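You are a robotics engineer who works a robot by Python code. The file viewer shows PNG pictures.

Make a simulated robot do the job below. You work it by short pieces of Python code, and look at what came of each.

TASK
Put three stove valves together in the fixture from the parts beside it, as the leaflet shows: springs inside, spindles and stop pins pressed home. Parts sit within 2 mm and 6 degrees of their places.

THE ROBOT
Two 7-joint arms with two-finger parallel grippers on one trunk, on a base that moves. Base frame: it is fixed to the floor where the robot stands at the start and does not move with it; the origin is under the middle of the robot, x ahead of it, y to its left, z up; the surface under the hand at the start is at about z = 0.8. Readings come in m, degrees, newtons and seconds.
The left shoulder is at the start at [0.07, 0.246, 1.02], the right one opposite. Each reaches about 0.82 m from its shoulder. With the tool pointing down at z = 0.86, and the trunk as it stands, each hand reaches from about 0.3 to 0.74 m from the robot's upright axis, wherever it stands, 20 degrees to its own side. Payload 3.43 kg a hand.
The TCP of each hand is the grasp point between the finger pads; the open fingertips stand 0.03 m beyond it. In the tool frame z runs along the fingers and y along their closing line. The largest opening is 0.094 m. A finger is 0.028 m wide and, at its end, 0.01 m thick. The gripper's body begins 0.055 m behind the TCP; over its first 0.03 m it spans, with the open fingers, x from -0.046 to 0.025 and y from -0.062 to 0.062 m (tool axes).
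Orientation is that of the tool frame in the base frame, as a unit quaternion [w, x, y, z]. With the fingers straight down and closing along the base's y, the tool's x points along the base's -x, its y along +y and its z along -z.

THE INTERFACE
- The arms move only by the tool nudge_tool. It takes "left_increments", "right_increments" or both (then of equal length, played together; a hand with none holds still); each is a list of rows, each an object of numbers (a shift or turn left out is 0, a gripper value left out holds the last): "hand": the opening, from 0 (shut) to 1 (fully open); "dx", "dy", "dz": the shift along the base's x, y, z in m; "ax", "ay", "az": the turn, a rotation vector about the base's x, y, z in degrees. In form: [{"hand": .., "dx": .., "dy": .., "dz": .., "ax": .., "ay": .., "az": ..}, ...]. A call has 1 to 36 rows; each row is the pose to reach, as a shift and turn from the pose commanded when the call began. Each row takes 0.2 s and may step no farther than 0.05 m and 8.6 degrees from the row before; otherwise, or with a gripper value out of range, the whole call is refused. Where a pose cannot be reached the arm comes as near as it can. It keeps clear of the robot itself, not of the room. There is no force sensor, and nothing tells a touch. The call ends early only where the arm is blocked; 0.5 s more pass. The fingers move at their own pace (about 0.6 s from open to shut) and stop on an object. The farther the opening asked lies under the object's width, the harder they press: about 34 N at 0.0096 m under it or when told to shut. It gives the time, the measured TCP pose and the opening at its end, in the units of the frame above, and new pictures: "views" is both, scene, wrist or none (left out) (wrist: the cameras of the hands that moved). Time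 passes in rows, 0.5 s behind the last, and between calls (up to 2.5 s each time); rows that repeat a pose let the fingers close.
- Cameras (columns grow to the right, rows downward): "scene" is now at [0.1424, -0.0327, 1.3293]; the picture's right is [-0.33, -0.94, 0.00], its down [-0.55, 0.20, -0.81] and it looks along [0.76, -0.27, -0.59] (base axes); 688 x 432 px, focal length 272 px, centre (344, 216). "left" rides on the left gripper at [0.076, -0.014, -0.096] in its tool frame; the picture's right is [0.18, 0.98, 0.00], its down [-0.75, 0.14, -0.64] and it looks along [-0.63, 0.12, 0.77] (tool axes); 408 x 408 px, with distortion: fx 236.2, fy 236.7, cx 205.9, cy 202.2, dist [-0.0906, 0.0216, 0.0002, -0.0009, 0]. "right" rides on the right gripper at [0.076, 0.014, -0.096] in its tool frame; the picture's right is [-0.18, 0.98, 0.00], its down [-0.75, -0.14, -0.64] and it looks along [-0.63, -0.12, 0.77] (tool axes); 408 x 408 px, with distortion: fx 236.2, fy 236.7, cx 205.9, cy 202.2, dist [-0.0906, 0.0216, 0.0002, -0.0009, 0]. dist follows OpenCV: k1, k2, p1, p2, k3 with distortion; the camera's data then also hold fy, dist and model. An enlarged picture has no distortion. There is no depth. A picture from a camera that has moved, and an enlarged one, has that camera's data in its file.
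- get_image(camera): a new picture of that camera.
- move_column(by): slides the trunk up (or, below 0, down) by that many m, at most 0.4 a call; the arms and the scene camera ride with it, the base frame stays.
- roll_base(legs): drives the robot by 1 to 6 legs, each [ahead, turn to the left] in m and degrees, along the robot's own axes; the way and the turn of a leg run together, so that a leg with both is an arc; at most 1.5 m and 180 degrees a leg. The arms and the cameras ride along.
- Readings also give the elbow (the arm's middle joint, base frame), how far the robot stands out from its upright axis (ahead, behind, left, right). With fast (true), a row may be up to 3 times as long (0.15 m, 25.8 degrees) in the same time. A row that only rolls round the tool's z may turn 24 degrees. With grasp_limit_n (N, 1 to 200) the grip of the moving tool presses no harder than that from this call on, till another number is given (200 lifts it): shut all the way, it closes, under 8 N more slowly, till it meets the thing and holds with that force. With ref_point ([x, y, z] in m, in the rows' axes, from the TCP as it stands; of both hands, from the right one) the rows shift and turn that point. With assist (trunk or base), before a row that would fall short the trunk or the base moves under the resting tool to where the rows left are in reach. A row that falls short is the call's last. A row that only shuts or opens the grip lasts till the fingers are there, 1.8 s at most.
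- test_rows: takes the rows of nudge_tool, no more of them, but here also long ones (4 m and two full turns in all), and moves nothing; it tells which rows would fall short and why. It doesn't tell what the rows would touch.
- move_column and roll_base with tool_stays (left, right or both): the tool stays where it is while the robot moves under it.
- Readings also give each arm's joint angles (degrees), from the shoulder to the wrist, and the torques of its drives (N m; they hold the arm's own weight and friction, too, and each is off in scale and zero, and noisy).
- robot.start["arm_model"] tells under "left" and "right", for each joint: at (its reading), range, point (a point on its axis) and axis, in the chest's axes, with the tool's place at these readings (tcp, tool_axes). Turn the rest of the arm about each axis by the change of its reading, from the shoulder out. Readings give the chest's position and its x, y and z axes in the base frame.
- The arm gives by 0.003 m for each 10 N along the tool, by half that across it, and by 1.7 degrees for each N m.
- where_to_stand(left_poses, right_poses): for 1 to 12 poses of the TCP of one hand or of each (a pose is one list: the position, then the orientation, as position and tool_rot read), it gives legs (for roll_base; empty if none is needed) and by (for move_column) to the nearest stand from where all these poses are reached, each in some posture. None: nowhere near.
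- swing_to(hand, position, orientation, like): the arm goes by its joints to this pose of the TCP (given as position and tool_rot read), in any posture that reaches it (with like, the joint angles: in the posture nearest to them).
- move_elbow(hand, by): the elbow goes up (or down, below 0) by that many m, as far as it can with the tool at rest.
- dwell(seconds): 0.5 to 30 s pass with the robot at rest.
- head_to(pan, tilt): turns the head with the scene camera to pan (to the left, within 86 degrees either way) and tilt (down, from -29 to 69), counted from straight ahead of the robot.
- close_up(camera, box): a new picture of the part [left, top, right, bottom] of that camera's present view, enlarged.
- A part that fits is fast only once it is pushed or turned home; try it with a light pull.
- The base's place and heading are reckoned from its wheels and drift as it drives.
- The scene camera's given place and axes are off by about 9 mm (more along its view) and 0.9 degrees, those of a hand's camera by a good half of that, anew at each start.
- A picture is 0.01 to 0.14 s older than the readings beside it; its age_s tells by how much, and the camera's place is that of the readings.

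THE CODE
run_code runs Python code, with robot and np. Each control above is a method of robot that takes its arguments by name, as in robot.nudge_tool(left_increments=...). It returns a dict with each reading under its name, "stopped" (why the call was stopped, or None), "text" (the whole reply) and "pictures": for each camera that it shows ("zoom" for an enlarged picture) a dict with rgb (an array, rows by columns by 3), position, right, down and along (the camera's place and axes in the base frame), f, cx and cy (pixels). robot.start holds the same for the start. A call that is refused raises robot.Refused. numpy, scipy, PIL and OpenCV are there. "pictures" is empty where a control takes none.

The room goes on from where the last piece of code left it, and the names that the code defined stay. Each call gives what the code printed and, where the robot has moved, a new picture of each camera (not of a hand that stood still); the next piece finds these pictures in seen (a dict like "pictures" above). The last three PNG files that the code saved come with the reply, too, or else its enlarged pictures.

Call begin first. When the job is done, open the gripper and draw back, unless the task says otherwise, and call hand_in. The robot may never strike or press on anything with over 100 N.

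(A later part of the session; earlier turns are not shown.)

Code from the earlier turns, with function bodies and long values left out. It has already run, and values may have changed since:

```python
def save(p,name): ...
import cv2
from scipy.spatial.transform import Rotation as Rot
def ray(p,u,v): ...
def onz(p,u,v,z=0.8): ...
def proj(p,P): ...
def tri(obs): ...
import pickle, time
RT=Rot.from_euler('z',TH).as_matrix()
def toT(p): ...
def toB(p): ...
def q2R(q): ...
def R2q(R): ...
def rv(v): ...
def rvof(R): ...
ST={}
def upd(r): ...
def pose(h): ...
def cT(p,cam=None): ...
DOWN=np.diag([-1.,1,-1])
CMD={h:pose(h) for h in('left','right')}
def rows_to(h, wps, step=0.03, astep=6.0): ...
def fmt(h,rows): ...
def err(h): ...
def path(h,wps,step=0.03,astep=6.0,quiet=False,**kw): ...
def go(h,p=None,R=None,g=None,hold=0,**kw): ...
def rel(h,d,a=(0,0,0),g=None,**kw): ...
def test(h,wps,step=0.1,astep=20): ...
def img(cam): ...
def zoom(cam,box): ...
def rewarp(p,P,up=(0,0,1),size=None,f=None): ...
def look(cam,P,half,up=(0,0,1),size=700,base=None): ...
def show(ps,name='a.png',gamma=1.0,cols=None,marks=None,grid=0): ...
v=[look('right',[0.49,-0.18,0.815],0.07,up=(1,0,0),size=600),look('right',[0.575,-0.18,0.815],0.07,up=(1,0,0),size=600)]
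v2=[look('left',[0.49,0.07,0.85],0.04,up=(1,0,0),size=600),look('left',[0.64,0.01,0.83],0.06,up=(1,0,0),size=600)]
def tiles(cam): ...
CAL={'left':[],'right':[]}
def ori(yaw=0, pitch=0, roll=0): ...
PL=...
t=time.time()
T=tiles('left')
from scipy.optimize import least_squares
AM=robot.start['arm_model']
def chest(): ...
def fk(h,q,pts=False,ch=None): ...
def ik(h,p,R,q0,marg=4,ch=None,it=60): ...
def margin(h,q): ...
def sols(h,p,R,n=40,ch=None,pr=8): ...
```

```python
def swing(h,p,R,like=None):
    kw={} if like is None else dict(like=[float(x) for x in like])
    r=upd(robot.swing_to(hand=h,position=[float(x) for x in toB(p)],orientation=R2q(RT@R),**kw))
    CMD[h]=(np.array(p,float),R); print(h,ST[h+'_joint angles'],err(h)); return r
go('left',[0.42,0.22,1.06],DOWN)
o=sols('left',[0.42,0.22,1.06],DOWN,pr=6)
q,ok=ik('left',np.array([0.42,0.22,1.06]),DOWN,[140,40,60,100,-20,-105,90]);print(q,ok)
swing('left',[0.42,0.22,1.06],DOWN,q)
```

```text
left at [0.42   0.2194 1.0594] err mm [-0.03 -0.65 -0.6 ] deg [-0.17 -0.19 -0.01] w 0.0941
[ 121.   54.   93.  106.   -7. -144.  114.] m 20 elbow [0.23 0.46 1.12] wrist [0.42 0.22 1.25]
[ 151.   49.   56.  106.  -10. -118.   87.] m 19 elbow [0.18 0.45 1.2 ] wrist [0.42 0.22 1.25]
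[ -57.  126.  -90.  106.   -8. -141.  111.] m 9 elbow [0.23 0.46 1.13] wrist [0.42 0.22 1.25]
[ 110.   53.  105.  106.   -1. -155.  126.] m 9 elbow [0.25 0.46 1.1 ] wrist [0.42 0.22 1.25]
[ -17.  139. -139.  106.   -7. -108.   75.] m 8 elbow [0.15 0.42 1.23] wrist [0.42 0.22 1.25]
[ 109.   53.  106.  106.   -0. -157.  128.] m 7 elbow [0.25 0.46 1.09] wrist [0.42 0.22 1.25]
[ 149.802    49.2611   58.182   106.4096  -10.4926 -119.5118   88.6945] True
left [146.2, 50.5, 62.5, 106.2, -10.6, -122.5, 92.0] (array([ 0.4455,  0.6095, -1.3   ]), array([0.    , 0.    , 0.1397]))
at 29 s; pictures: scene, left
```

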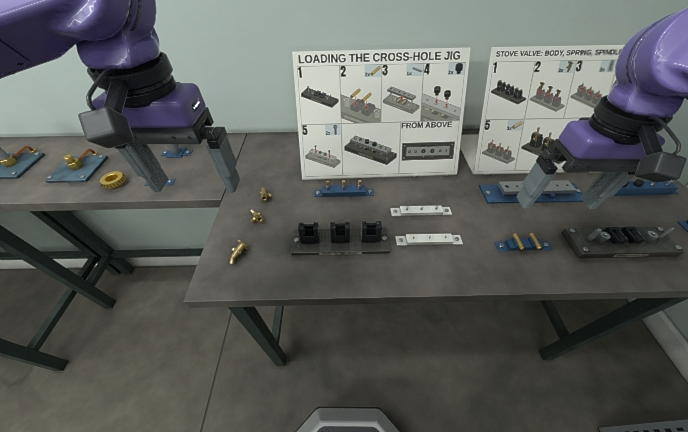

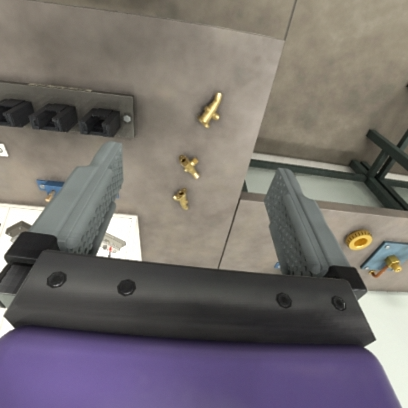

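```python
def camT(p):
    T=np.eye(4);R=np.array([p['right'],p['down'],p['along']]).T
    U,_,V=np.linalg.svd(R);T[:3,:3]=U@V;T[:3,3]=p['position'];return T
def mkT(p,R):
    T=np.eye(4);T[:3,:3]=R;T[:3,3]=p;return T
HE={}
for h in('left','right'):
    a=img(h); HE[h]=np.linalg.inv(mkT(*a['tool']))@camT(a); print(HE[h])
def lookpose(h,G,dist,az,el,spin=0,pix=(0,-0.42)):
    # view direction: az (deg, to the left), el (deg below level); G appears at normalised pixel pix
    d=rv([0,0,az])@rv([0,el,0])@np.array([1.,0,0]); dn=rv([0,0,az])@rv([0,el,0])@np.array([0,0,1.])
    Rv=np.array([np.cross(dn,d),dn,d]).T@rv([0,0,spin])
    c=np.array([pix[0],pix[1],1.]);c/=np.linalg.norm(c); y=np.array([0,1.,0])-c*c[1];y/=np.linalg.norm(y)
    Rc=Rv@np.array([np.cross(y,c),y,c])
    T=mkT(np.array(G)-dist*d,Rc)@np.linalg.inv(HE[h]); return T[:3,3],T[:3,:3]
def tip(p,R): return p+0.03*R[:,2]
G=[0.70,-0.06,0.87]
def planL(h,L):
    out=[];q=ST[h+'_joint angles']
    for a in L:
        p,R=lookpose(h,G,*a); q,ok=ik(h,p,R,q); out.append((p,R,None)); print(a,p.round(3),tip(p,R).round(3),q.round(0),ok)
    return out
LL=planL('left',[(0.3,-20,45,0),(0.27,-40,35,-10),(0.3,-40,40,40),(0.28,-10,35,50),(0.3,10,45,10),(0.3,0,25,0),(0.28,-15,35,-45),(0.3,-30,50,-40),(0.26,-5,50,0),(0.33,-25,25,-10),(0.3,-20,45,0)])
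test('left',LL,step=0.3,astep=60)
```

```text
[[ 0.1865 -0.7529 -0.6312  0.077 ]
 [ 0.9824  0.1432  0.1196 -0.0143]
 [ 0.0003 -0.6424  0.7664 -0.0967]
 [ 0.      0.      0.      1.    ]]
[[-0.1845 -0.7546 -0.6297  0.0762]
 [ 0.9828 -0.1416 -0.1182  0.015 ]
 [ 0.0001 -0.6407  0.7678 -0.0972]
 [ 0.      0.      0.      1.    ]]
(0.3, -20, 45, 0) [ 0.608 -0.027  1.033] [ 0.621 -0.032  1.007] [117.  10.  83.  68. -55. -90.  55.] True
(0.27, -40, 35, -10) [0.628 0.01  0.996] [ 0.641 -0.003  0.972] [106.  25.  89.  80. -64. -71.  33.] True
(0.3, -40, 40, 40) [ 0.59  -0.007  1.016] [ 0.607 -0.014  0.992] [112.  22.  87.  89. -74. -82.   8.] True
(0.28, -10, 35, 50) [ 0.578 -0.075  0.988] [ 0.599 -0.071  0.967] [118.  -1.  76.  79. -77. -95.  45.] True
(0.3, 10, 45, 10) [ 0.605 -0.085  1.033] [ 0.618 -0.081  1.006] [ 118.  -15.   77.   42.  -50. -107.   78.] True
(0.3, 0, 25, 0) [ 0.552 -0.06   0.99 ] [ 0.575 -0.06   0.97 ] [127.   6.  69.  93. -79. -82. 104.] True
(0.28, -15, 35, -45) [0.597 0.001 0.991] [ 0.614 -0.01   0.97 ] [117.  28.  76.  95. -78. -59. 103.] True
(0.3, -30, 50, -40) [0.636 0.011 1.034] [ 0.644 -0.     1.008] [113.  15.  84.  60. -41. -86.  65.] True
(0.26, -5, 50, 0) [ 0.643 -0.055  1.01 ] [ 0.654 -0.056  0.983] [114.  -9.  77.  40. -48. -97.  61.] True
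(0.33, -25, 25, -10) [0.545 0.021 1.002] [0.564 0.01  0.982] [123.  36.  74. 111. -87. -60.  74.] True
(0.3, -20, 45, 0) [ 0.608 -0.027  1.033] [ 0.621 -0.032  1.007] [122.   9.  75.  68. -50. -84.  52.] True
every row is in reach
at 29 s; pictures: scene
```

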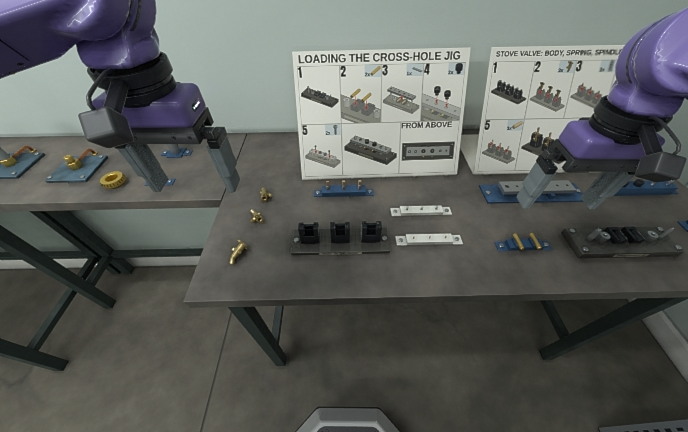

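```python
G=[0.68,-0.05,0.85]
LL=planL('left',[(0.3,-20,45,0),(0.27,-40,35,-10),(0.3,-40,40,40),(0.28,-10,35,50),(0.3,10,45,10),(0.3,0,25,0),(0.28,-15,35,-45),(0.3,-30,50,-40),(0.26,-5,55,0),(0.33,-25,25,-10),(0.3,-20,60,25),(0.3,-20,45,0)])
for p,R,_ in LL:
    go('left',p,R,hold=1); CAL['left'].append(dict(T=tiles('left'),cmd=CMD['left'],base=img('left')))
show([c['base'] for c in CAL['left']],'a.png',cols=4)
```

```text
(0.3, -20, 45, 0) [ 0.588 -0.017  1.013] [ 0.601 -0.022  0.987] [117.  15.  81.  78. -58. -87.  59.] True
(0.27, -40, 35, -10) [0.608 0.02  0.976] [0.621 0.007 0.952] [105.  30.  87.  88. -67. -68.  36.] True
(0.3, -40, 40, 40) [0.57  0.003 0.996] [ 0.587 -0.004  0.972] [111.  26.  86.  97. -77. -81.  12.] True
(0.28, -10, 35, 50) [ 0.558 -0.065  0.968] [ 0.579 -0.061  0.947] [118.   2.  75.  87. -78. -96.  51.] True
(0.3, 10, 45, 10) [ 0.585 -0.075  1.013] [ 0.598 -0.071  0.986] [ 119.   -8.   76.   57.  -51. -104.   85.] True
(0.3, 0, 25, 0) [ 0.532 -0.05   0.97 ] [ 0.555 -0.05   0.95 ] [127.   8.  69. 100. -82. -83. 109.] True
(0.28, -15, 35, -45) [0.577 0.011 0.971] [0.594 0.    0.95 ] [116.  31.  75. 102. -83. -58. 107.] True
(0.3, -30, 50, -40) [0.616 0.021 1.014] [0.624 0.01  0.988] [113.  21.  82.  71. -44. -82.  68.] True
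(0.26, -5, 55, 0) [ 0.635 -0.046  0.995] [ 0.644 -0.047  0.966] [ 113.   -8.   76.   40.  -43. -101.   62.] True
(0.33, -25, 25, -10) [0.525 0.031 0.982] [0.544 0.02  0.962] [123.  39.  72. 118. -91. -60.  78.] True
(0.3, -20, 60, 25) [ 0.621 -0.049  1.031] [ 0.629 -0.048  1.002] [ 116.  -14.   74.   31.  -34. -111.   24.] True
(0.3, -20, 45, 0) [ 0.588 -0.017  1.013] [ 0.601 -0.022  0.987] [126.  12.  69.  78. -50. -77.  53.] True
left at [ 0.5877 -0.0159  1.0134] err mm [-0.42  1.    0.24] deg [0.18 0.16 0.23] w 0.0941
left at [0.6082 0.0206 0.9768] err mm [0.07 0.16 0.82] deg [-0.14  0.04  0.09] w 0.0941
left at [0.5711 0.0046 0.995 ] err mm [ 1.24  1.3  -0.57] deg [ 0.04 -0.02  0.1 ] w 0.0941
left at [ 0.5593 -0.0637  0.9686] err mm [1.47 0.94 0.1 ] deg [ 0.03 -0.08  0.06] w 0.0941
left at [ 0.5861 -0.0744  1.012 ] err mm [ 1.39  0.94 -0.62] deg [ 0.24  0.27 -0.15] w 0.0941
left at [ 0.5337 -0.0492  0.9702] err mm [1.29 1.08 0.3 ] deg [-0.1  -0.06  0.1 ] w 0.0941
left at [0.5771 0.0114 0.9705] err mm [ 0.53 -0.01 -0.83] deg [-0.04 -0.28  0.13] w 0.0941
left at [0.616  0.0235 1.014 ] err mm [ 0.26  2.28 -0.23] deg [-0.01 -0.09  0.1 ] w 0.0941
left at [ 0.6348 -0.0472  0.9948] err mm [-0.39 -0.82 -0.08] deg [ 0.09  0.12 -0.07] w 0.0941
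left at [0.5252 0.0317 0.9827] err mm [0.66 0.71 0.71] deg [-0.11 -0.17 -0.02] w 0.0941
left at [ 0.6203 -0.0495  1.0301] err mm [-0.22 -0.05 -0.55] deg [-0.02  0.23  0.09] w 0.0941
left at [ 0.588  -0.0166  1.0128] err mm [-0.02  0.27 -0.36] deg [ 0.06  0.   -0.21] w 0.0941
at 52 s; pictures: scene, left, a.png
```

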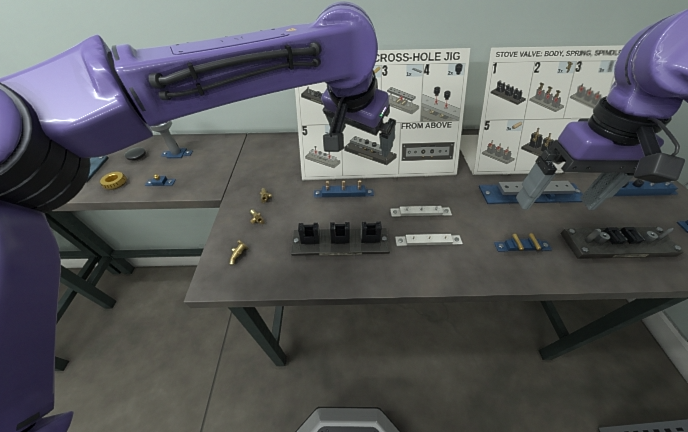

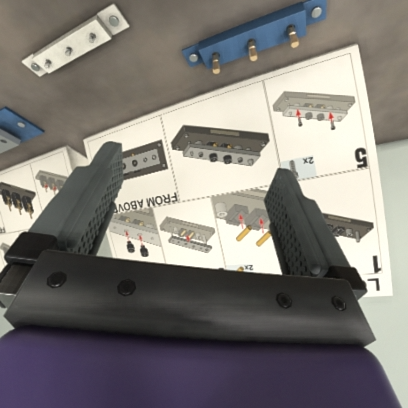

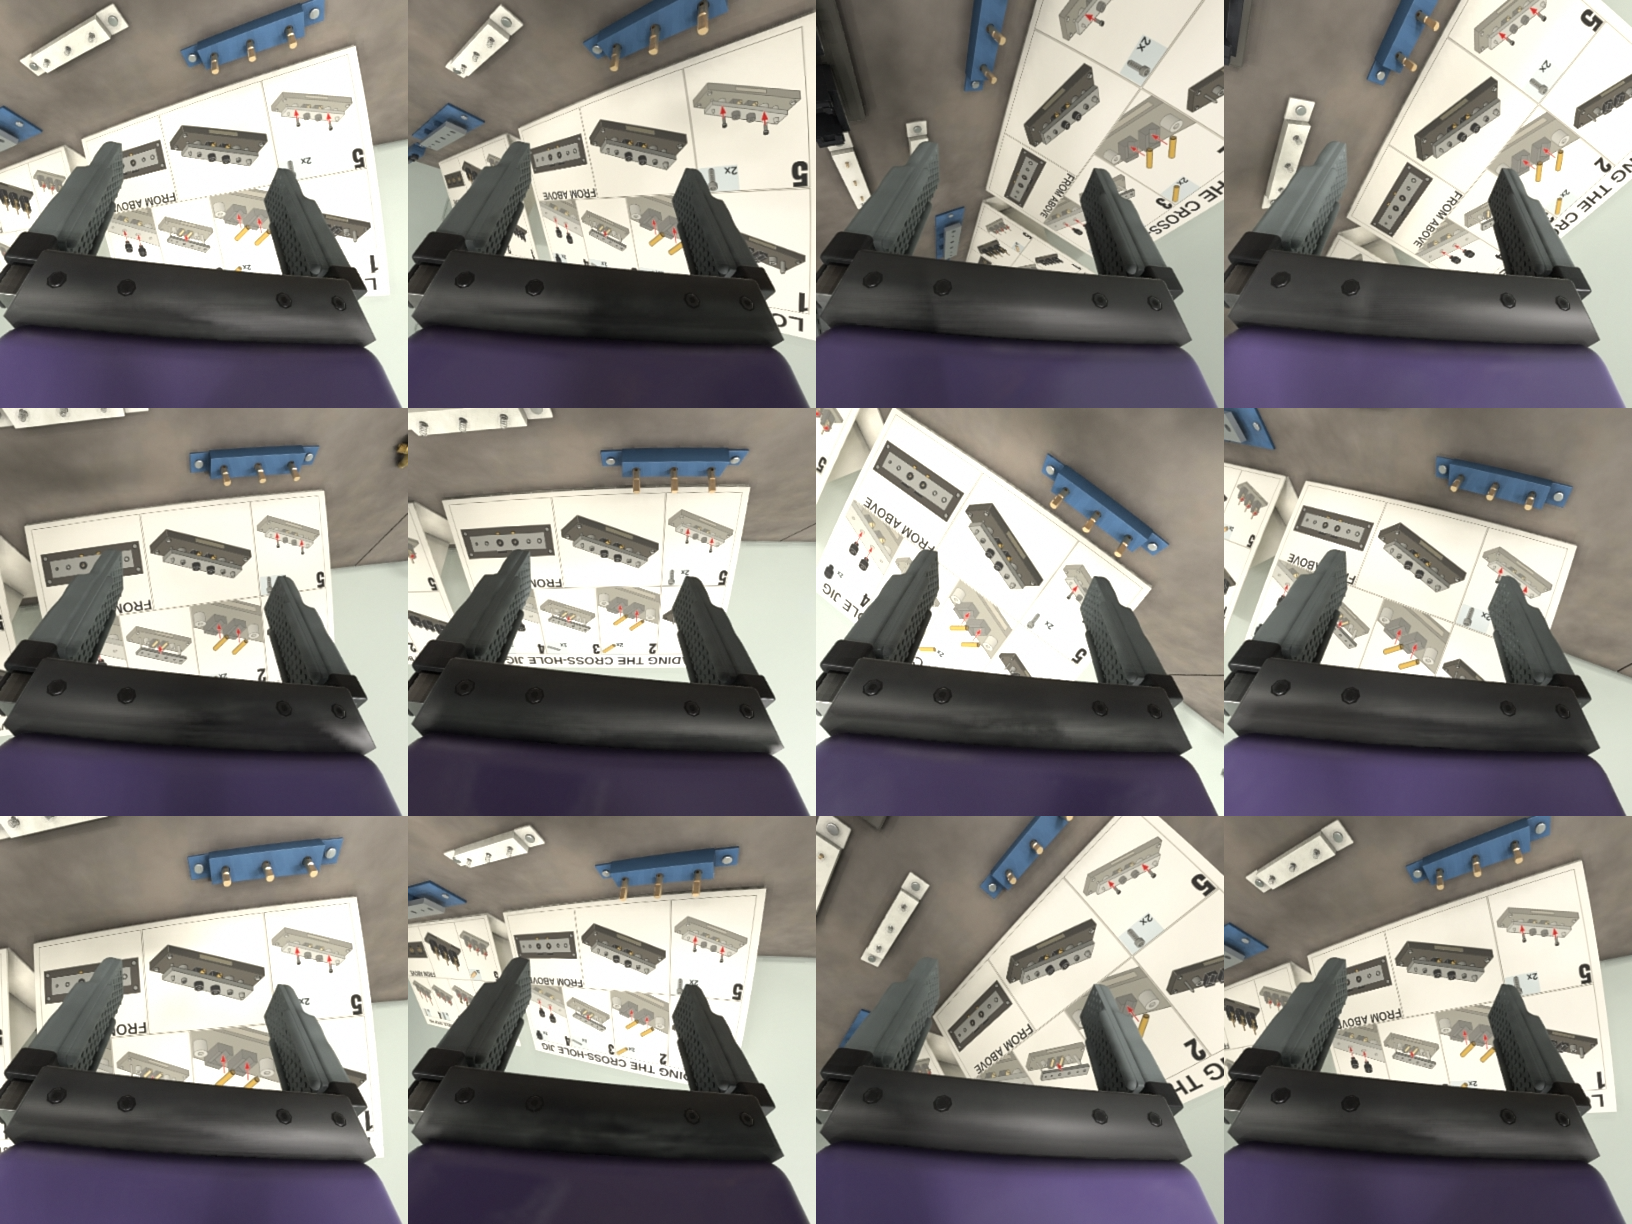

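```python
go('left',[0.45,0.3,1.02],DOWN)
SC=[zoom('scene',[x,y,x+100,y+63]) for x in(280,380) for y in(45,105,165,215)]
G=[0.68,-0.07,0.85]
LR=planL('right',[(0.3,15,45,0),(0.27,35,35,10),(0.3,35,40,-40),(0.28,10,35,-50),(0.3,-15,45,-10),(0.3,0,25,0),(0.28,15,35,45),(0.3,30,50,40),(0.26,0,55,0),(0.33,25,25,10),(0.3,20,60,-25),(0.3,15,45,0)])
r=test('right',LR,step=0.3,astep=60)
if 'every row' in r['text']:
  for p,R,_ in LR:
    go('right',p,R,hold=1); CAL['right'].append(dict(T=tiles('right'),cmd=CMD['right'],base=img('right')))
  show([c['base'] for c in CAL['right']],'a.png',cols=4)
```

```text
left at [0.4502 0.3    1.021 ] err mm [0.17 0.02 1.  ] deg [ 0.08 -0.21 -0.01] w 0.0941
(0.3, 15, 45, 0) [ 0.586 -0.096  1.013] [ 0.599 -0.092  0.986] [129.  32.  67.  93. -54. -79.  55.] True
(0.27, 35, 35, 10) [ 0.603 -0.135  0.975] [ 0.617 -0.123  0.952] [118.  48.  72.  99. -61. -62.  30.] True
(0.3, 35, 40, -40) [ 0.566 -0.114  0.996] [ 0.584 -0.109  0.972] [124.  45.  72. 109. -74. -74.   8.] True
(0.28, 10, 35, -50) [ 0.558 -0.056  0.969] [ 0.579 -0.059  0.948] [128.  24.  65. 108. -81. -86.  47.] True
(0.3, -15, 45, -10) [ 0.587 -0.037  1.012] [ 0.6   -0.043  0.986] [130.  11.  64.  80. -48. -95.  85.] True
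(0.3, 0, 25, 0) [ 0.532 -0.071  0.969] [ 0.555 -0.071  0.949] [137.  29.  57. 119. -87. -73. 104.] True
(0.28, 15, 35, 45) [ 0.576 -0.132  0.97 ] [ 0.594 -0.121  0.949] [128.  51.  61. 111. -76. -51.  90.] True
(0.3, 30, 50, 40) [ 0.615 -0.142  1.013] [ 0.624 -0.13   0.987] [123.  39.  68.  81. -35. -78.  55.] True
(0.26, 0, 55, 0) [ 0.635 -0.071  0.994] [ 0.644 -0.071  0.966] [124.  14.  62.  66. -39. -90.  62.] True
(0.33, 25, 25, 10) [ 0.525 -0.152  0.981] [ 0.544 -0.141  0.961] [135.  62.  58. 126. -85. -54.  58.] True
(0.3, 20, 60, -25) [ 0.621 -0.072  1.03 ] [ 0.629 -0.073  1.002] [127.  12.  63.  64. -33. -98.  21.] True
(0.3, 15, 45, 0) [ 0.586 -0.096  1.013] [ 0.599 -0.092  0.986] [137.  28.  56.  93. -48. -71.  50.] True
every row is in reach
right at [ 0.5856 -0.0967  1.0118] err mm [ 0.07 -0.71 -0.8 ] deg [ 0.3  -0.04  0.19] w 0.0941
right at [ 0.6028 -0.1377  0.9745] err mm [ 0.28 -2.99 -0.75] deg [ 0.1  -0.43 -0.15] w 0.0941
right at [ 0.5663 -0.1145  0.995 ] err mm [-0.19 -0.29 -0.58] deg [0.02 0.06 0.14] w 0.0941
right at [ 0.5577 -0.0571  0.9685] err mm [-0.68 -0.82 -0.19] deg [ 0.05 -0.25  0.12] w 0.0941
right at [ 0.5869 -0.0385  1.012 ] err mm [ 0.03 -1.01 -0.19] deg [ 0.04 -0.02 -0.04] w 0.0941
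right at [ 0.5317 -0.0703  0.9668] err mm [-0.64  0.4  -2.49] deg [ 0.1  -0.18  0.08] w 0.0941
right at [ 0.5757 -0.133   0.9715] err mm [-0.44 -1.27  1.2 ] deg [-0.11 -0.1   0.01] w 0.0941
right at [ 0.6145 -0.1431  1.0129] err mm [-0.86 -1.3  -0.48] deg [ 0.09  0.06 -0.09] w 0.0941
right at [ 0.6337 -0.0719  0.9956] err mm [-1.03 -1.29  1.22] deg [ 0.03 -0.07 -0.02] w 0.0941
right at [ 0.5241 -0.1532  0.9823] err mm [-0.73 -1.35  1.07] deg [ 0.1  -0.03 -0.01] w 0.0941
right at [ 0.6202 -0.0728  1.0297] err mm [-0.77 -1.25 -0.72] deg [ 0.22  0.01 -0.01] w 0.0941
right at [ 0.5841 -0.0976  1.013 ] err mm [-1.45 -1.56  0.4 ] deg [ 0.27 -0.37  0.03] w 0.0941
at 79 s; pictures: scene, right, left, a.png
```

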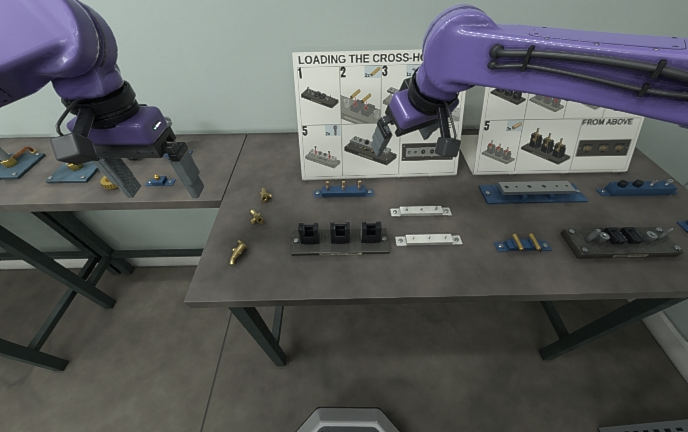

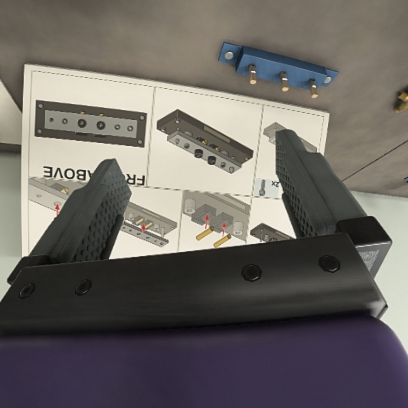

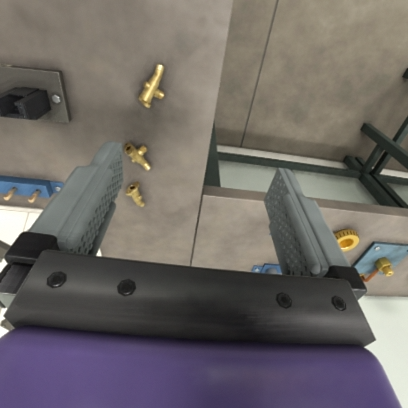

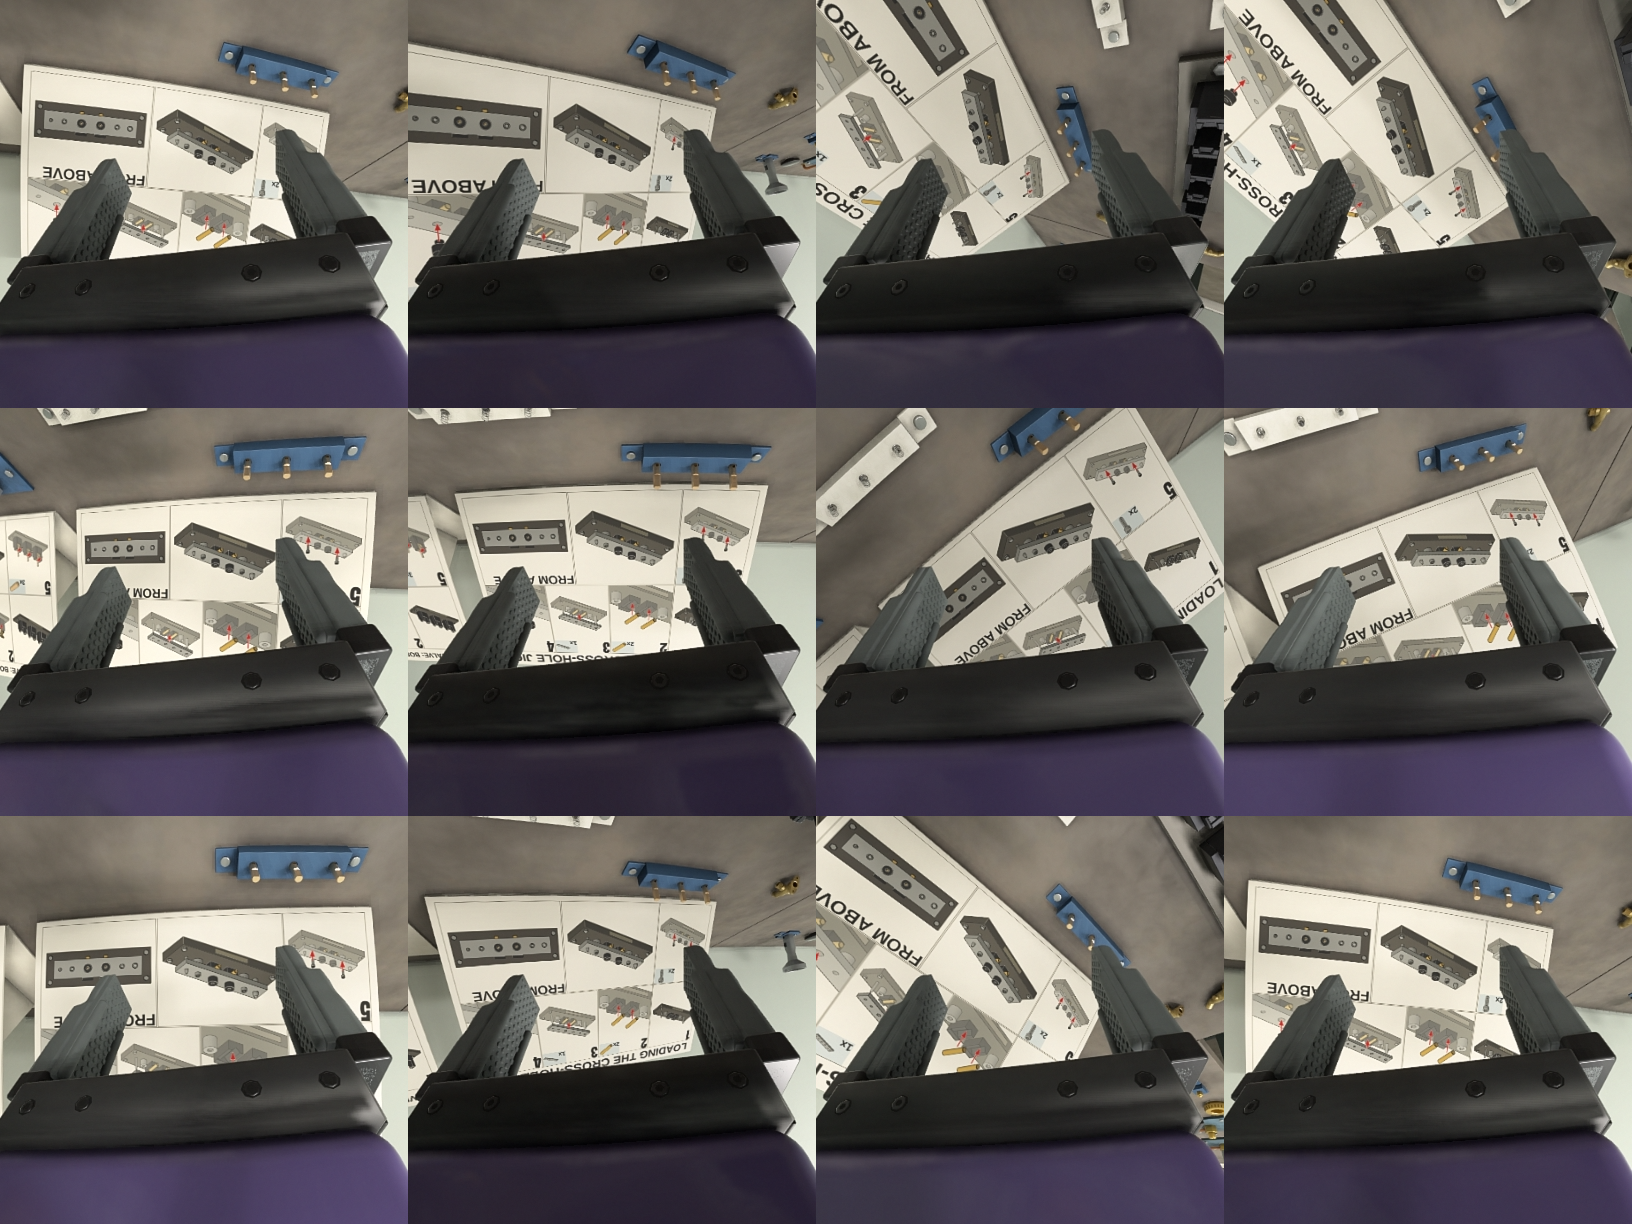

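```python
go('right',[0.45,-0.3,1.02],DOWN)
sift=cv2.SIFT_create(contrastThreshold=0.02,enable_precise_upscale=True) if 'enable_precise_upscale' in (cv2.SIFT_create.__doc__ or '') else cv2.SIFT_create(contrastThreshold=0.02)
print(cv2.__version__, 'enable_precise_upscale' in (cv2.SIFT_create.__doc__ or ''))
MASK={'left':np.array([[-50,270],[20,230],[70,165],[100,138],[126,138],[126,195],[100,255],[268,268],[260,195],[275,163],[298,166],[330,215],[365,270],[380,340],[460,460],[-50,460]],np.float32),
'right':np.array([[-50,300],[18,255],[60,200],[100,155],[120,155],[135,190],[112,258],[292,235],[272,170],[272,126],[297,125],[330,155],[395,235],[400,320],[460,460],[-50,460]],np.float32)}
def feats(T,cam):
    X=[];D=[]
    for t in T:
        g=cv2.cvtColor(np.asarray(t['rgb']).astype('uint8'),cv2.COLOR_RGB2GRAY)
        k,d=sift.detectAndCompute(g,None)
        if d is None: continue
        for kk,dd in zip(k,d):
            if kk.size>14: continue
            x=(kk.pt[0]-t['cx'])/t['f'];y=(kk.pt[1]-t['cy'])/t['f']
            if cam!='scene':
                r2=x*x+y*y;s=1-0.0906*r2+0.0216*r2*r2
                if cv2.pointPolygonTest(MASK[cam],(205.9+236.2*x*s,202.2+236.7*y*s),True)>-3: continue
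            X.append((x,y));D.append(np.sqrt(dd/(dd.sum()+1e-9)))
    return np.array(X),np.array(D,np.float32)
V=[]
for h in('left','right'):
    for c in CAL[h]:
        X,D=feats(c['T'],h); V.append(dict(h=h,X=X,D=D,T=camT(c['T'][0]),cmd=mkT(*c['cmd']),tool=mkT(*c['T'][0]['tool'])))
X,D=feats(SC,'scene');V.append(dict(h='scene',X=X,D=D,T=camT(SC[0])))
print([len(v['X']) for v in V])
for h in('left','right'):
    L=[np.linalg.inv(v['tool'])@v['T'] for v in V if v['h']==h]
    HE[h]=mkT(np.mean([l[:3,3] for l in L],0),Rot.from_matrix([l[:3,:3] for l in L]).mean().as_matrix()); print(HE[h],np.std([l[:3,3] for l in L],0)*1000,np.std([rvof(l[:3,:3]@HE[h][:3,:3].T) for l in L],0))
bf=cv2.BFMatcher(cv2.NORM_L2)
par={}
def find(a):
    while par.setdefault(a,a)!=a:
        par[a]=par[par[a]];a=par[a]
    return a
t=time.time();cnt=0
for i in range(len(V)):
    for j in range(i+1,len(V)):
        m=[a for a,b in bf.knnMatch(V[i]['D'],V[j]['D'],k=2) if a.distance<0.75*b.distance]
        if len(m)<15: continue
        a=V[i]['X'][[x.queryIdx for x in m]];b=V[j]['X'][[x.trainIdx for x in m]]
        H,inl=cv2.findHomography(a,b,cv2.RANSAC,0.002)
        if H is None or inl.sum()<15: continue
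        for x,k in zip(m,inl.ravel()):
            if k: par[find((i,x.queryIdx))]=find((j,x.trainIdx));cnt+=1
TR={}
for a in list(par): TR.setdefault(find(a),[]).append(a)
TRK=[]
for tr in TR.values():
    d={}
    for i,k in tr: d.setdefault(i,[]).append(V[i]['X'][k])
    if len(d)>=5 and all(np.ptp(np.array(x),axis=0).max()<0.002 for x in d.values()): TRK.append({i:np.mean(x,0) for i,x in d.items()})
print(cnt,len(TRK),time.time()-t,np.bincount([i for tr in TRK for i in tr]))
```

```text
right at [ 0.4484 -0.3002  1.0203] err mm [-1.64 -0.23  0.3 ] deg [ 0.08 -0.21  0.25] w 0.0941
4.12.0 True
[933, 1165, 956, 1005, 703, 1040, 911, 595, 615, 1542, 778, 963, 514, 584, 761, 647, 559, 691, 609, 444, 281, 752, 505, 488, 2948]
[[ 0.1843 -0.7534 -0.6312  0.0768]
 [ 0.9829  0.1411  0.1186 -0.015 ]
 [-0.0003 -0.6423  0.7665 -0.0965]
 [ 0.      0.      0.      1.    ]] [0.8541 1.2741 0.7103] [0.0946 0.072  0.0577]
[[-0.1842 -0.7533 -0.6314  0.0767]
 [ 0.9829 -0.1416 -0.1178  0.0144]
 [-0.0006 -0.6423  0.7664 -0.096 ]
 [ 0.      0.      0.      1.    ]] [0.9353 0.8079 0.8428] [0.0762 0.0828 0.0492]
28011 617 6.467463970184326 [331 297 239 343 259 293 278 178 198 308 283 333 177 173 205 272 194 232 267 182 138 200 196 159 321]
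at 81 s; pictures: scene, right
```

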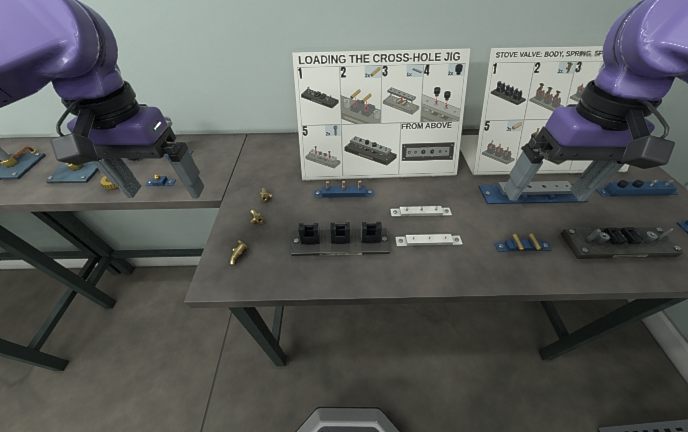

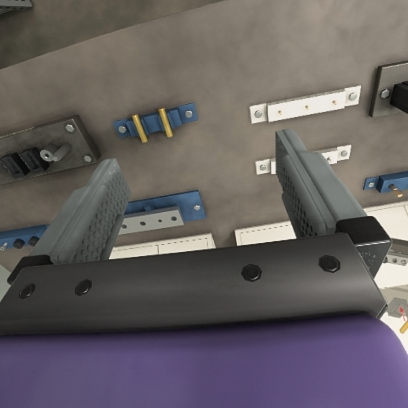

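```python
from scipy.sparse import lil_matrix
def dT(x): return mkT(x[:3],Rot.from_rotvec(x[3:6]).as_matrix())
oi=np.array([i for tr in TRK for i in tr]);oj=np.array([j for j,tr in enumerate(TRK) for i in tr]);ox=np.array([tr[i] for tr in TRK for i in tr])
P0=[]
for tr in TRK:
    A=np.zeros((3,3));b=np.zeros(3)
    for i,x in tr.items():
        d=V[i]['T'][:3,:3]@np.r_[x,1];d/=np.linalg.norm(d);M=np.eye(3)-np.outer(d,d);A+=M;b+=M@V[i]['T'][:3,3]
    P0.append(np.linalg.solve(A,b))
P0=np.array(P0);nv=len(V);hi=np.array([['left','right','scene'].index(v['h']) for v in V])
def unpack(x): return x[:18].reshape(3,6),x[18:18+6*nv].reshape(nv,6),x[18+6*nv:].reshape(-1,3)
def poses(x):
    he,dv,P=unpack(x); return np.array([V[i]['T']@dT(dv[i])@dT(he[hi[i]]) for i in range(nv)])
def res(x):
    he,dv,P=unpack(x);T=poses(x)
    q=np.einsum('nji,nj->ni',T[oi,:3,:3],P[oj]-T[oi,:3,3])
    r=(q[:,:2]/q[:,2:]-ox)/0.0006
    n=np.linalg.norm(r,axis=1,keepdims=True)+1e-9; r=r*np.sqrt(np.log1p(n**2/4)*4)/n
    return np.r_[r.ravel(),(dv/np.r_[[.0007]*3,[.002]*3]).ravel(),(he/np.r_[[.01]*3,[.02]*3]).ravel()]
x=np.r_[np.zeros(18+6*nv),P0.ravel()]
import scipy.sparse as sp, scipy.sparse.linalg as spl
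def jac(x):
    r0=res(x);nc=18+6*nv;N=len(oi);cols=[]
    Jc=np.zeros((len(r0),nc))
    for k in range(nc):
        y=x.copy();y[k]+=1e-7;Jc[:,k]=(res(y)-r0)/1e-7
    R_=[];C_=[];D_=[]
    for a in range(3):
        y=x.copy();y[nc+a::3]+=1e-7;d=(res(y)-r0)[:2*N]/1e-7
        R_.append(np.arange(2*N));C_.append(np.repeat(oj,2)*3+a);D_.append(d)
    Jp=sp.csr_matrix((np.concatenate(D_),(np.concatenate(R_),np.concatenate(C_))),shape=(len(r0),len(x)-nc))
    return r0,sp.hstack([sp.csr_matrix(Jc),Jp]).tocsr()
lam=1e-4;t=time.time()
for it in range(40):
    r0,J=jac(x);A=(J.T@J).toarray();g=J.T@r0
    for k in range(8):
        dx=-np.linalg.solve(A+lam*np.diag(np.diag(A)),g)
        if (res(x+dx)**2).sum()<r0@r0: x=x+dx;lam/=10;break
        lam*=10
    if it%5==0: print(it,r0@r0,time.time()-t)
    if r0@r0-(res(x)**2).sum()<0.01 or time.time()-t>100: break
he,dv,PTS=unpack(x);TF=poses(x)
print('med res',np.median(np.abs(res(x)[:2*len(oi)])))
print(he*np.r_[[1000]*3,[57.3]*3]); print(np.sqrt(np.diag(np.linalg.inv(A))[:18]).reshape(3,6)*np.r_[[1000]*3,[57.3]*3])
print((dv*np.r_[[1000]*3,[57.3]*3]).round(2))
```

```text
0 90119.87169476165 1.578385829925537
5 28422.142418875286 5.5796332359313965
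10 18864.059053790465 9.822761535644531
15 11210.598424226835 14.133829116821289
20 4742.548445990448 18.67419195175171
25 4627.262497898768 22.016640424728394
30 4599.927171987608 25.33761191368103
med res 0.2770546484634204
[[ 4.3389 -2.8428 -6.3264 -0.3411  0.1961  0.413 ]
 [ 6.706   3.3061 -0.8448  0.0528 -0.1686 -0.5323]
 [-4.425   7.6977  4.8333  0.837  -0.7244 -0.2179]]
[[0.3651 0.8572 1.9143 0.0544 0.0605 0.071 ]
 [0.3572 0.8919 1.8775 0.0546 0.0608 0.0714]
 [1.4412 2.0406 4.6774 0.1818 0.1452 0.1366]]
[[-0.06  0.5   0.44  0.01 -0.    0.09]
 [-0.57  0.53  0.39  0.01  0.13  0.02]
 [ 0.25 -0.9  -0.43 -0.05  0.05 -0.01]
 [ 0.23  0.37  0.07 -0.01 -0.03  0.03]
 [-1.2  -0.18  0.44  0.03 -0.11 -0.01]
 [ 1.    0.04 -0.45 -0.01 -0.08  0.02]
 [-0.92  0.66  0.41 -0.02 -0.01 -0.12]
 [ 0.45  0.48 -0.43 -0.06  0.07 -0.01]
 [ 0.34 -0.7  -0.53  0.05 -0.04 -0.01]
 [ 0.23  0.04  0.26  0.03  0.06  0.02]
 [-0.79 -1.45 -0.06  0.08 -0.03 -0.05]
 [ 1.06  0.6  -0.15 -0.06 -0.    0.03]
 [-0.6  -0.34  0.69  0.03  0.06 -0.04]
 [-0.14  1.13 -0.06 -0.04 -0.06 -0.08]
 [ 0.86 -0.55 -0.14 -0.06 -0.07  0.1 ]
 [-0.18 -0.99  0.03  0.   -0.07 -0.04]
 [ 0.12 -0.36  0.07  0.03  0.06  0.  ]
 [ 0.16 -0.11 -0.01 -0.07  0.03  0.02]
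 [-0.48  0.17  0.07  0.04  0.02  0.02]
 [-0.3  -0.65 -0.79  0.01 -0.09 -0.01]
 [ 0.8  -0.68  0.53  0.05  0.02  0.03]
 [-0.22  0.85  0.73 -0.03 -0.   -0.01]
 [ 0.65  1.   -0.78 -0.    0.05  0.04]
 [-0.62  0.55 -0.36  0.03  0.03 -0.04]
 [-0.02  0.04  0.02  0.01 -0.01 -0.  ]]
at 81 s; pictures: none, as the robot has not moved
```

```python
def fit(src,fixS=False):
    def f(y):
        S=dT(y[12:18]);sc=1+y[18];o=[]
        for i,v in enumerate(V[:-1]):
            T=TF[i].copy();T[:3,3]=(T[:3,3]-[0.7,-0.07,0.9])*sc+[0.7,-0.07,0.9];T=S@T
            Tt=T@np.linalg.inv(HE[v['h']]@dT(y[6*hi[i]:6*hi[i]+6]))
            M=src(v)
            o.append(np.r_[(Tt[:3,3]-M[:3,3])*1000,rvof(Tt[:3,:3]@M[:3,:3].T)*7])
        return np.ravel(o)
    s=least_squares(f,np.zeros(19),x_scale=1e-3);r=f(s.x).reshape(-1,6)
    print('he',(s.x[:12].reshape(2,6)*np.r_[[1000]*3,[57.3]*3]).round(2),'scale',s.x[18],'rms',r[:,:3].std(0),r[:,3:].std(0)/7, 'sd',(np.sqrt(np.diag(np.linalg.inv(s.jac.T@s.jac)))[:3]*1000*r.std()).round(2))
    return s.x,r
y1,r1=fit(lambda v:v['cmd']);y2,r2=fit(lambda v:v['tool']);y3,r3=fit(lambda v:v['T']@np.linalg.inv(HE[v['h']]))
print(r1.round(2))
```

```text
he [[ 5.21 -3.93 -2.26 -0.32  0.05  0.53]
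 [ 6.41  1.36  1.96 -0.11 -0.29 -0.36]] scale -0.014510302188592306 rms [0.466  0.5183 0.469 ] [0.1149 0.1566 0.1279] sd [0.4  1.06 2.41]
he [[ 4.46 -3.67 -2.99 -0.31  0.09  0.56]
 [ 6.84  2.09  2.26  0.03 -0.28 -0.38]] scale -0.011115716788468129 rms [0.5208 0.5967 0.6843] [0.0498 0.0649 0.0703] sd [0.28 0.75 1.7 ]
he [[ 4.17 -3.56 -4.89 -0.35  0.19  0.41]
 [ 6.64  2.57  0.48  0.05 -0.18 -0.54]] scale -0.004955482118753543 rms [0.5435 0.5936 0.6425] [0.0512 0.0428 0.0536] sd [0.26 0.69 1.57]
[[-1.13 -0.25  0.2   0.83  0.86  1.43]
 [-0.34 -0.1   1.09 -0.46 -0.12  1.44]
 [-0.48  0.29 -0.73 -0.49 -0.66  0.83]
 [ 0.02  0.62  0.28  0.3  -0.69  0.1 ]
 [ 0.84  0.17 -0.23  1.32  1.67 -1.  ]
 [ 0.22  0.39  0.17 -0.99 -0.38 -0.23]
 [ 0.55 -0.1   0.08 -0.59 -1.1   1.13]
 [ 0.52  1.19 -0.32 -0.52 -0.84  0.16]
 [-0.26  0.15 -0.05  1.39 -0.15 -0.83]
 [ 0.22  0.41  0.36 -0.75 -1.02 -0.04]
 [ 0.14  0.35 -0.4  -0.08  2.01  0.19]
 [-0.6  -0.93 -0.57 -0.08  0.79 -2.04]
 [ 0.45  0.02 -0.27  1.42 -0.07  0.92]
 [-0.14 -0.87  0.59 -0.39 -2.7  -1.6 ]
 [-0.36 -0.2  -0.34 -0.81  1.32 -0.88]
 [ 0.38 -0.08 -0.34 -0.59 -1.44 -0.39]
 [ 0.38 -0.55 -0.31 -0.48  0.53 -0.43]
 [ 0.31  1.03 -0.08 -0.18  0.45  0.58]
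 [ 0.43 -0.47  0.91 -1.14  0.39  0.79]
 [-0.51  0.1   0.17  0.19  1.35 -0.75]
 [ 0.23 -0.8   0.63  0.    0.31 -0.49]
 [ 0.12 -0.02 -0.25 -0.29  0.25  0.51]
 [-0.52 -0.15 -0.73  0.68  0.89  0.1 ]
 [-0.48 -0.22  0.14  1.76 -1.44  0.78]]
at 81 s; pictures: none, as the robot has not moved
```

```python
HEC={'left':dT(np.r_[np.array([4.3,-3.3,-5.0])/1000,np.radians([-0.34,0.18,0.43])]),'right':dT(np.r_[np.array([6.7,2.7,0.2])/1000,np.radians([0.05,-0.19,-0.52])]),'scene':dT(he[2])}
def setT(q,T):
    q['position']=T[:3,3].copy();q['right'],q['down'],q['along']=T[:3,0].copy(),T[:3,1].copy(),T[:3,2].copy()
USECMD={'left':True,'right':True}
def fixpic(p):
    cam=p['cam'];T=camT(p);p['nom']=T
    if cam=='scene': setT(p,T@HEC[cam]);return p
    Tt=T@np.linalg.inv(HE[cam]); pr,Rr=pose(cam)
    ps=[Tt[:3,3],pr]
    if USECMD[cam] and np.linalg.norm(CMD[cam][0]-(ps[0]+ps[1])/2)<0.003: ps.append(CMD[cam][0])
    Tt=mkT(np.mean(ps,0),rv(0.3*rvof(Rr@Tt[:3,:3].T))@Tt[:3,:3])
    p['tool']=(Tt[:3,3],Tt[:3,:3]);setT(p,Tt@HE[cam]@HEC[cam]);return p
def img(cam):
    return fixpic(cT(robot.get_image(camera=cam)['pictures'][cam],cam))
def zoom(cam,box):
    return fixpic(cT(robot.close_up(camera=cam,box=[float(b) for b in box])['pictures']['zoom'],cam))
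def lookpose(h,G,dist,az,el,spin=0,pix=(0,-0.42)):
    d=rv([0,0,az])@rv([0,el,0])@np.array([1.,0,0]); dn=rv([0,0,az])@rv([0,el,0])@np.array([0,0,1.])
    Rv=np.array([np.cross(dn,d),dn,d]).T@rv([0,0,spin])
    c=np.array([pix[0],pix[1],1.]);c/=np.linalg.norm(c); y=np.array([0,1.,0])-c*c[1];y/=np.linalg.norm(y)
    Rc=Rv@np.array([np.cross(y,c),y,c])
    T=mkT(np.array(G)-dist*d,Rc)@np.linalg.inv(HE[h]@HEC[h]); return T[:3,3],T[:3,:3]
for h in('left','right'): print((HE[h]@HEC[h])[:3,3])
go('right',[0.47,-0.08,1.05],DOWN,g=0.0,hold=3)
p,R=lookpose('left',[0.47,-0.08,1.02],0.22,-90,0,0,pix=(0,-0.1)); print(p,R)
o=sols('left',p,R,pr=5); print(ST['left_joint angles'])
test('left',[(p+[0,0.08,0],R,None),(p,R,None)])
```

```text
[ 0.0833 -0.0118 -0.0982]
[ 0.0733  0.0206 -0.0976]
right at [ 0.4677 -0.0798  1.0508] err mm [-2.32  0.21  0.8 ] deg [-0.02 -0.26  0.14] w 0.0003
[0.4658 0.0115 1.0335] [[ 0.1806  0.9835 -0.0076]
 [ 0.5572 -0.1087 -0.8232]
 [-0.8105  0.1445 -0.5677]]
[126.  44.  67. 106.  -9. -53. -50.] m 38 elbow [0.26 0.43 1.15] wrist [0.47 0.17 1.14]
[102.  46.  95. 106. 116.  63. 115.] m 38 elbow [0.28 0.44 1.07] wrist [0.47 0.17 1.14]
[111.  46.  84. 106. 126.  59. 111.] m 38 elbow [0.27 0.44 1.1 ] wrist [0.47 0.17 1.14]
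[ 90.  44. 110. 106. 103.  71. 118.] m 37 elbow [0.29 0.43 1.03] wrist [0.47 0.17 1.14]
[114.  46.  81. 106. 129.  57. 110.] m 35 elbow [0.27 0.44 1.11] wrist [0.47 0.17 1.14]
[145.5, 58.9, 54.7, 104.4, -20.2, -120.9, 79.6]
every row is in reach
at 84 s; pictures: scene, right
```

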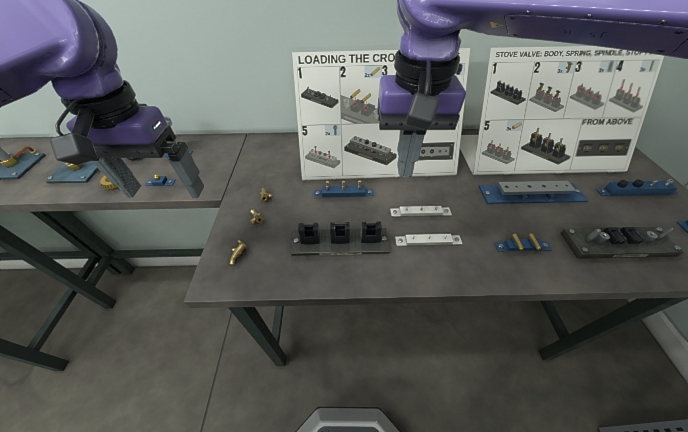

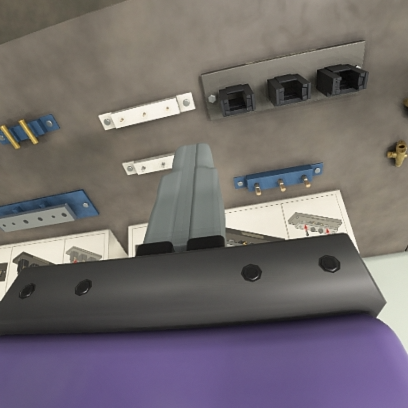

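```python
path('left',[(p+[0,0.08,0],R,None),(p,R,None,1)])
def tl(h,v,T=None):
    p,R=T or pose(h); return p+R@np.array(v,float)
zr=img('right'); Tr=zr['tool']
mk=[tl('right',[0,0,0.03],Tr),tl('right',[0,0,0.0],Tr),[tl('right',[-0.014,0,0.03],Tr),tl('right',[0.014,0,0.03],Tr)]]
v=[look('left',tl('right',[0,0,0.01],Tr),0.035),look('right',tl('right',[0,0,0.02],Tr),0.025)]
show(v,'a.png',gamma=0.7,marks=mk,grid=100)
FR0=v
```

```text
left at [0.4643 0.0114 1.0333] err mm [-1.5  -0.06 -0.17] deg [ 0.05 -0.18 -0.11] w 0.0941
at 89 s; pictures: scene, left, a.png
```

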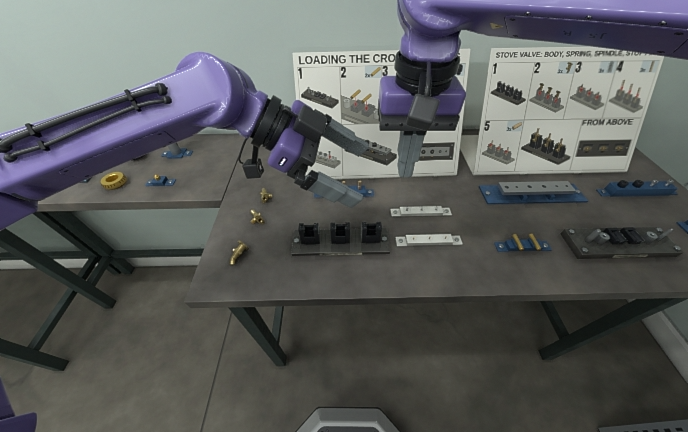

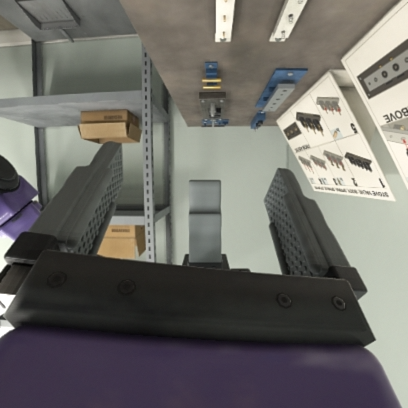

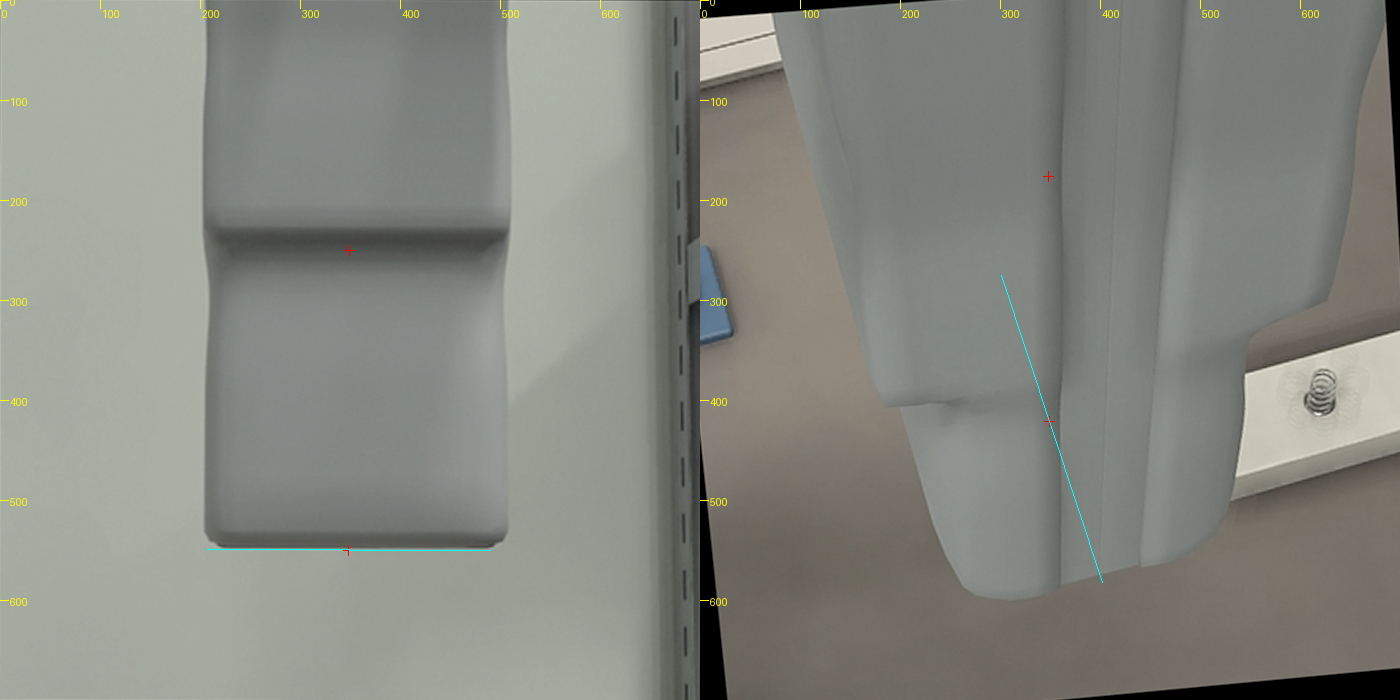

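```python
rel('left',[0,0.1,0])
go('right',[0.45,-0.3,1.02],DOWN,g=1)
p,R=lookpose('left',[0.487,0.012,0.86],0.19,0,89,0,pix=(0,-0.5)); print(p,tip(p,R))
go('left',p,R,hold=1)
b=img('left')
N1=[look('left',[0.487,y,0.86],0.03,up=(1,0,0),size=600) for y in(0.072,0.012,-0.048)]
show(N1,'a.png',gamma=0.5,grid=100)
N1w=look('left',[0.487,0.012,0.83],0.12,up=(1,0,0),size=800); show(N1w,'b.png',gamma=0.6,grid=100)
```

```text
left at [0.4669 0.1112 1.034 ] err mm [ 1.02 -0.3   0.53] deg [-0.   -0.26 -0.07] w 0.0941
right at [ 0.4494 -0.3013  1.0191] err mm [-0.55 -1.26 -0.9 ] deg [ 0.13 -0.32  0.14] w 0.0936
[0.544  0.0078 0.9357] [0.5374 0.0076 0.9064]
left at [0.5436 0.0075 0.9358] err mm [-0.44 -0.31  0.1 ] deg [-0.34 -0.16  0.02] w 0.0941
at 97 s; pictures: scene, right, left, a.png, b.png
```

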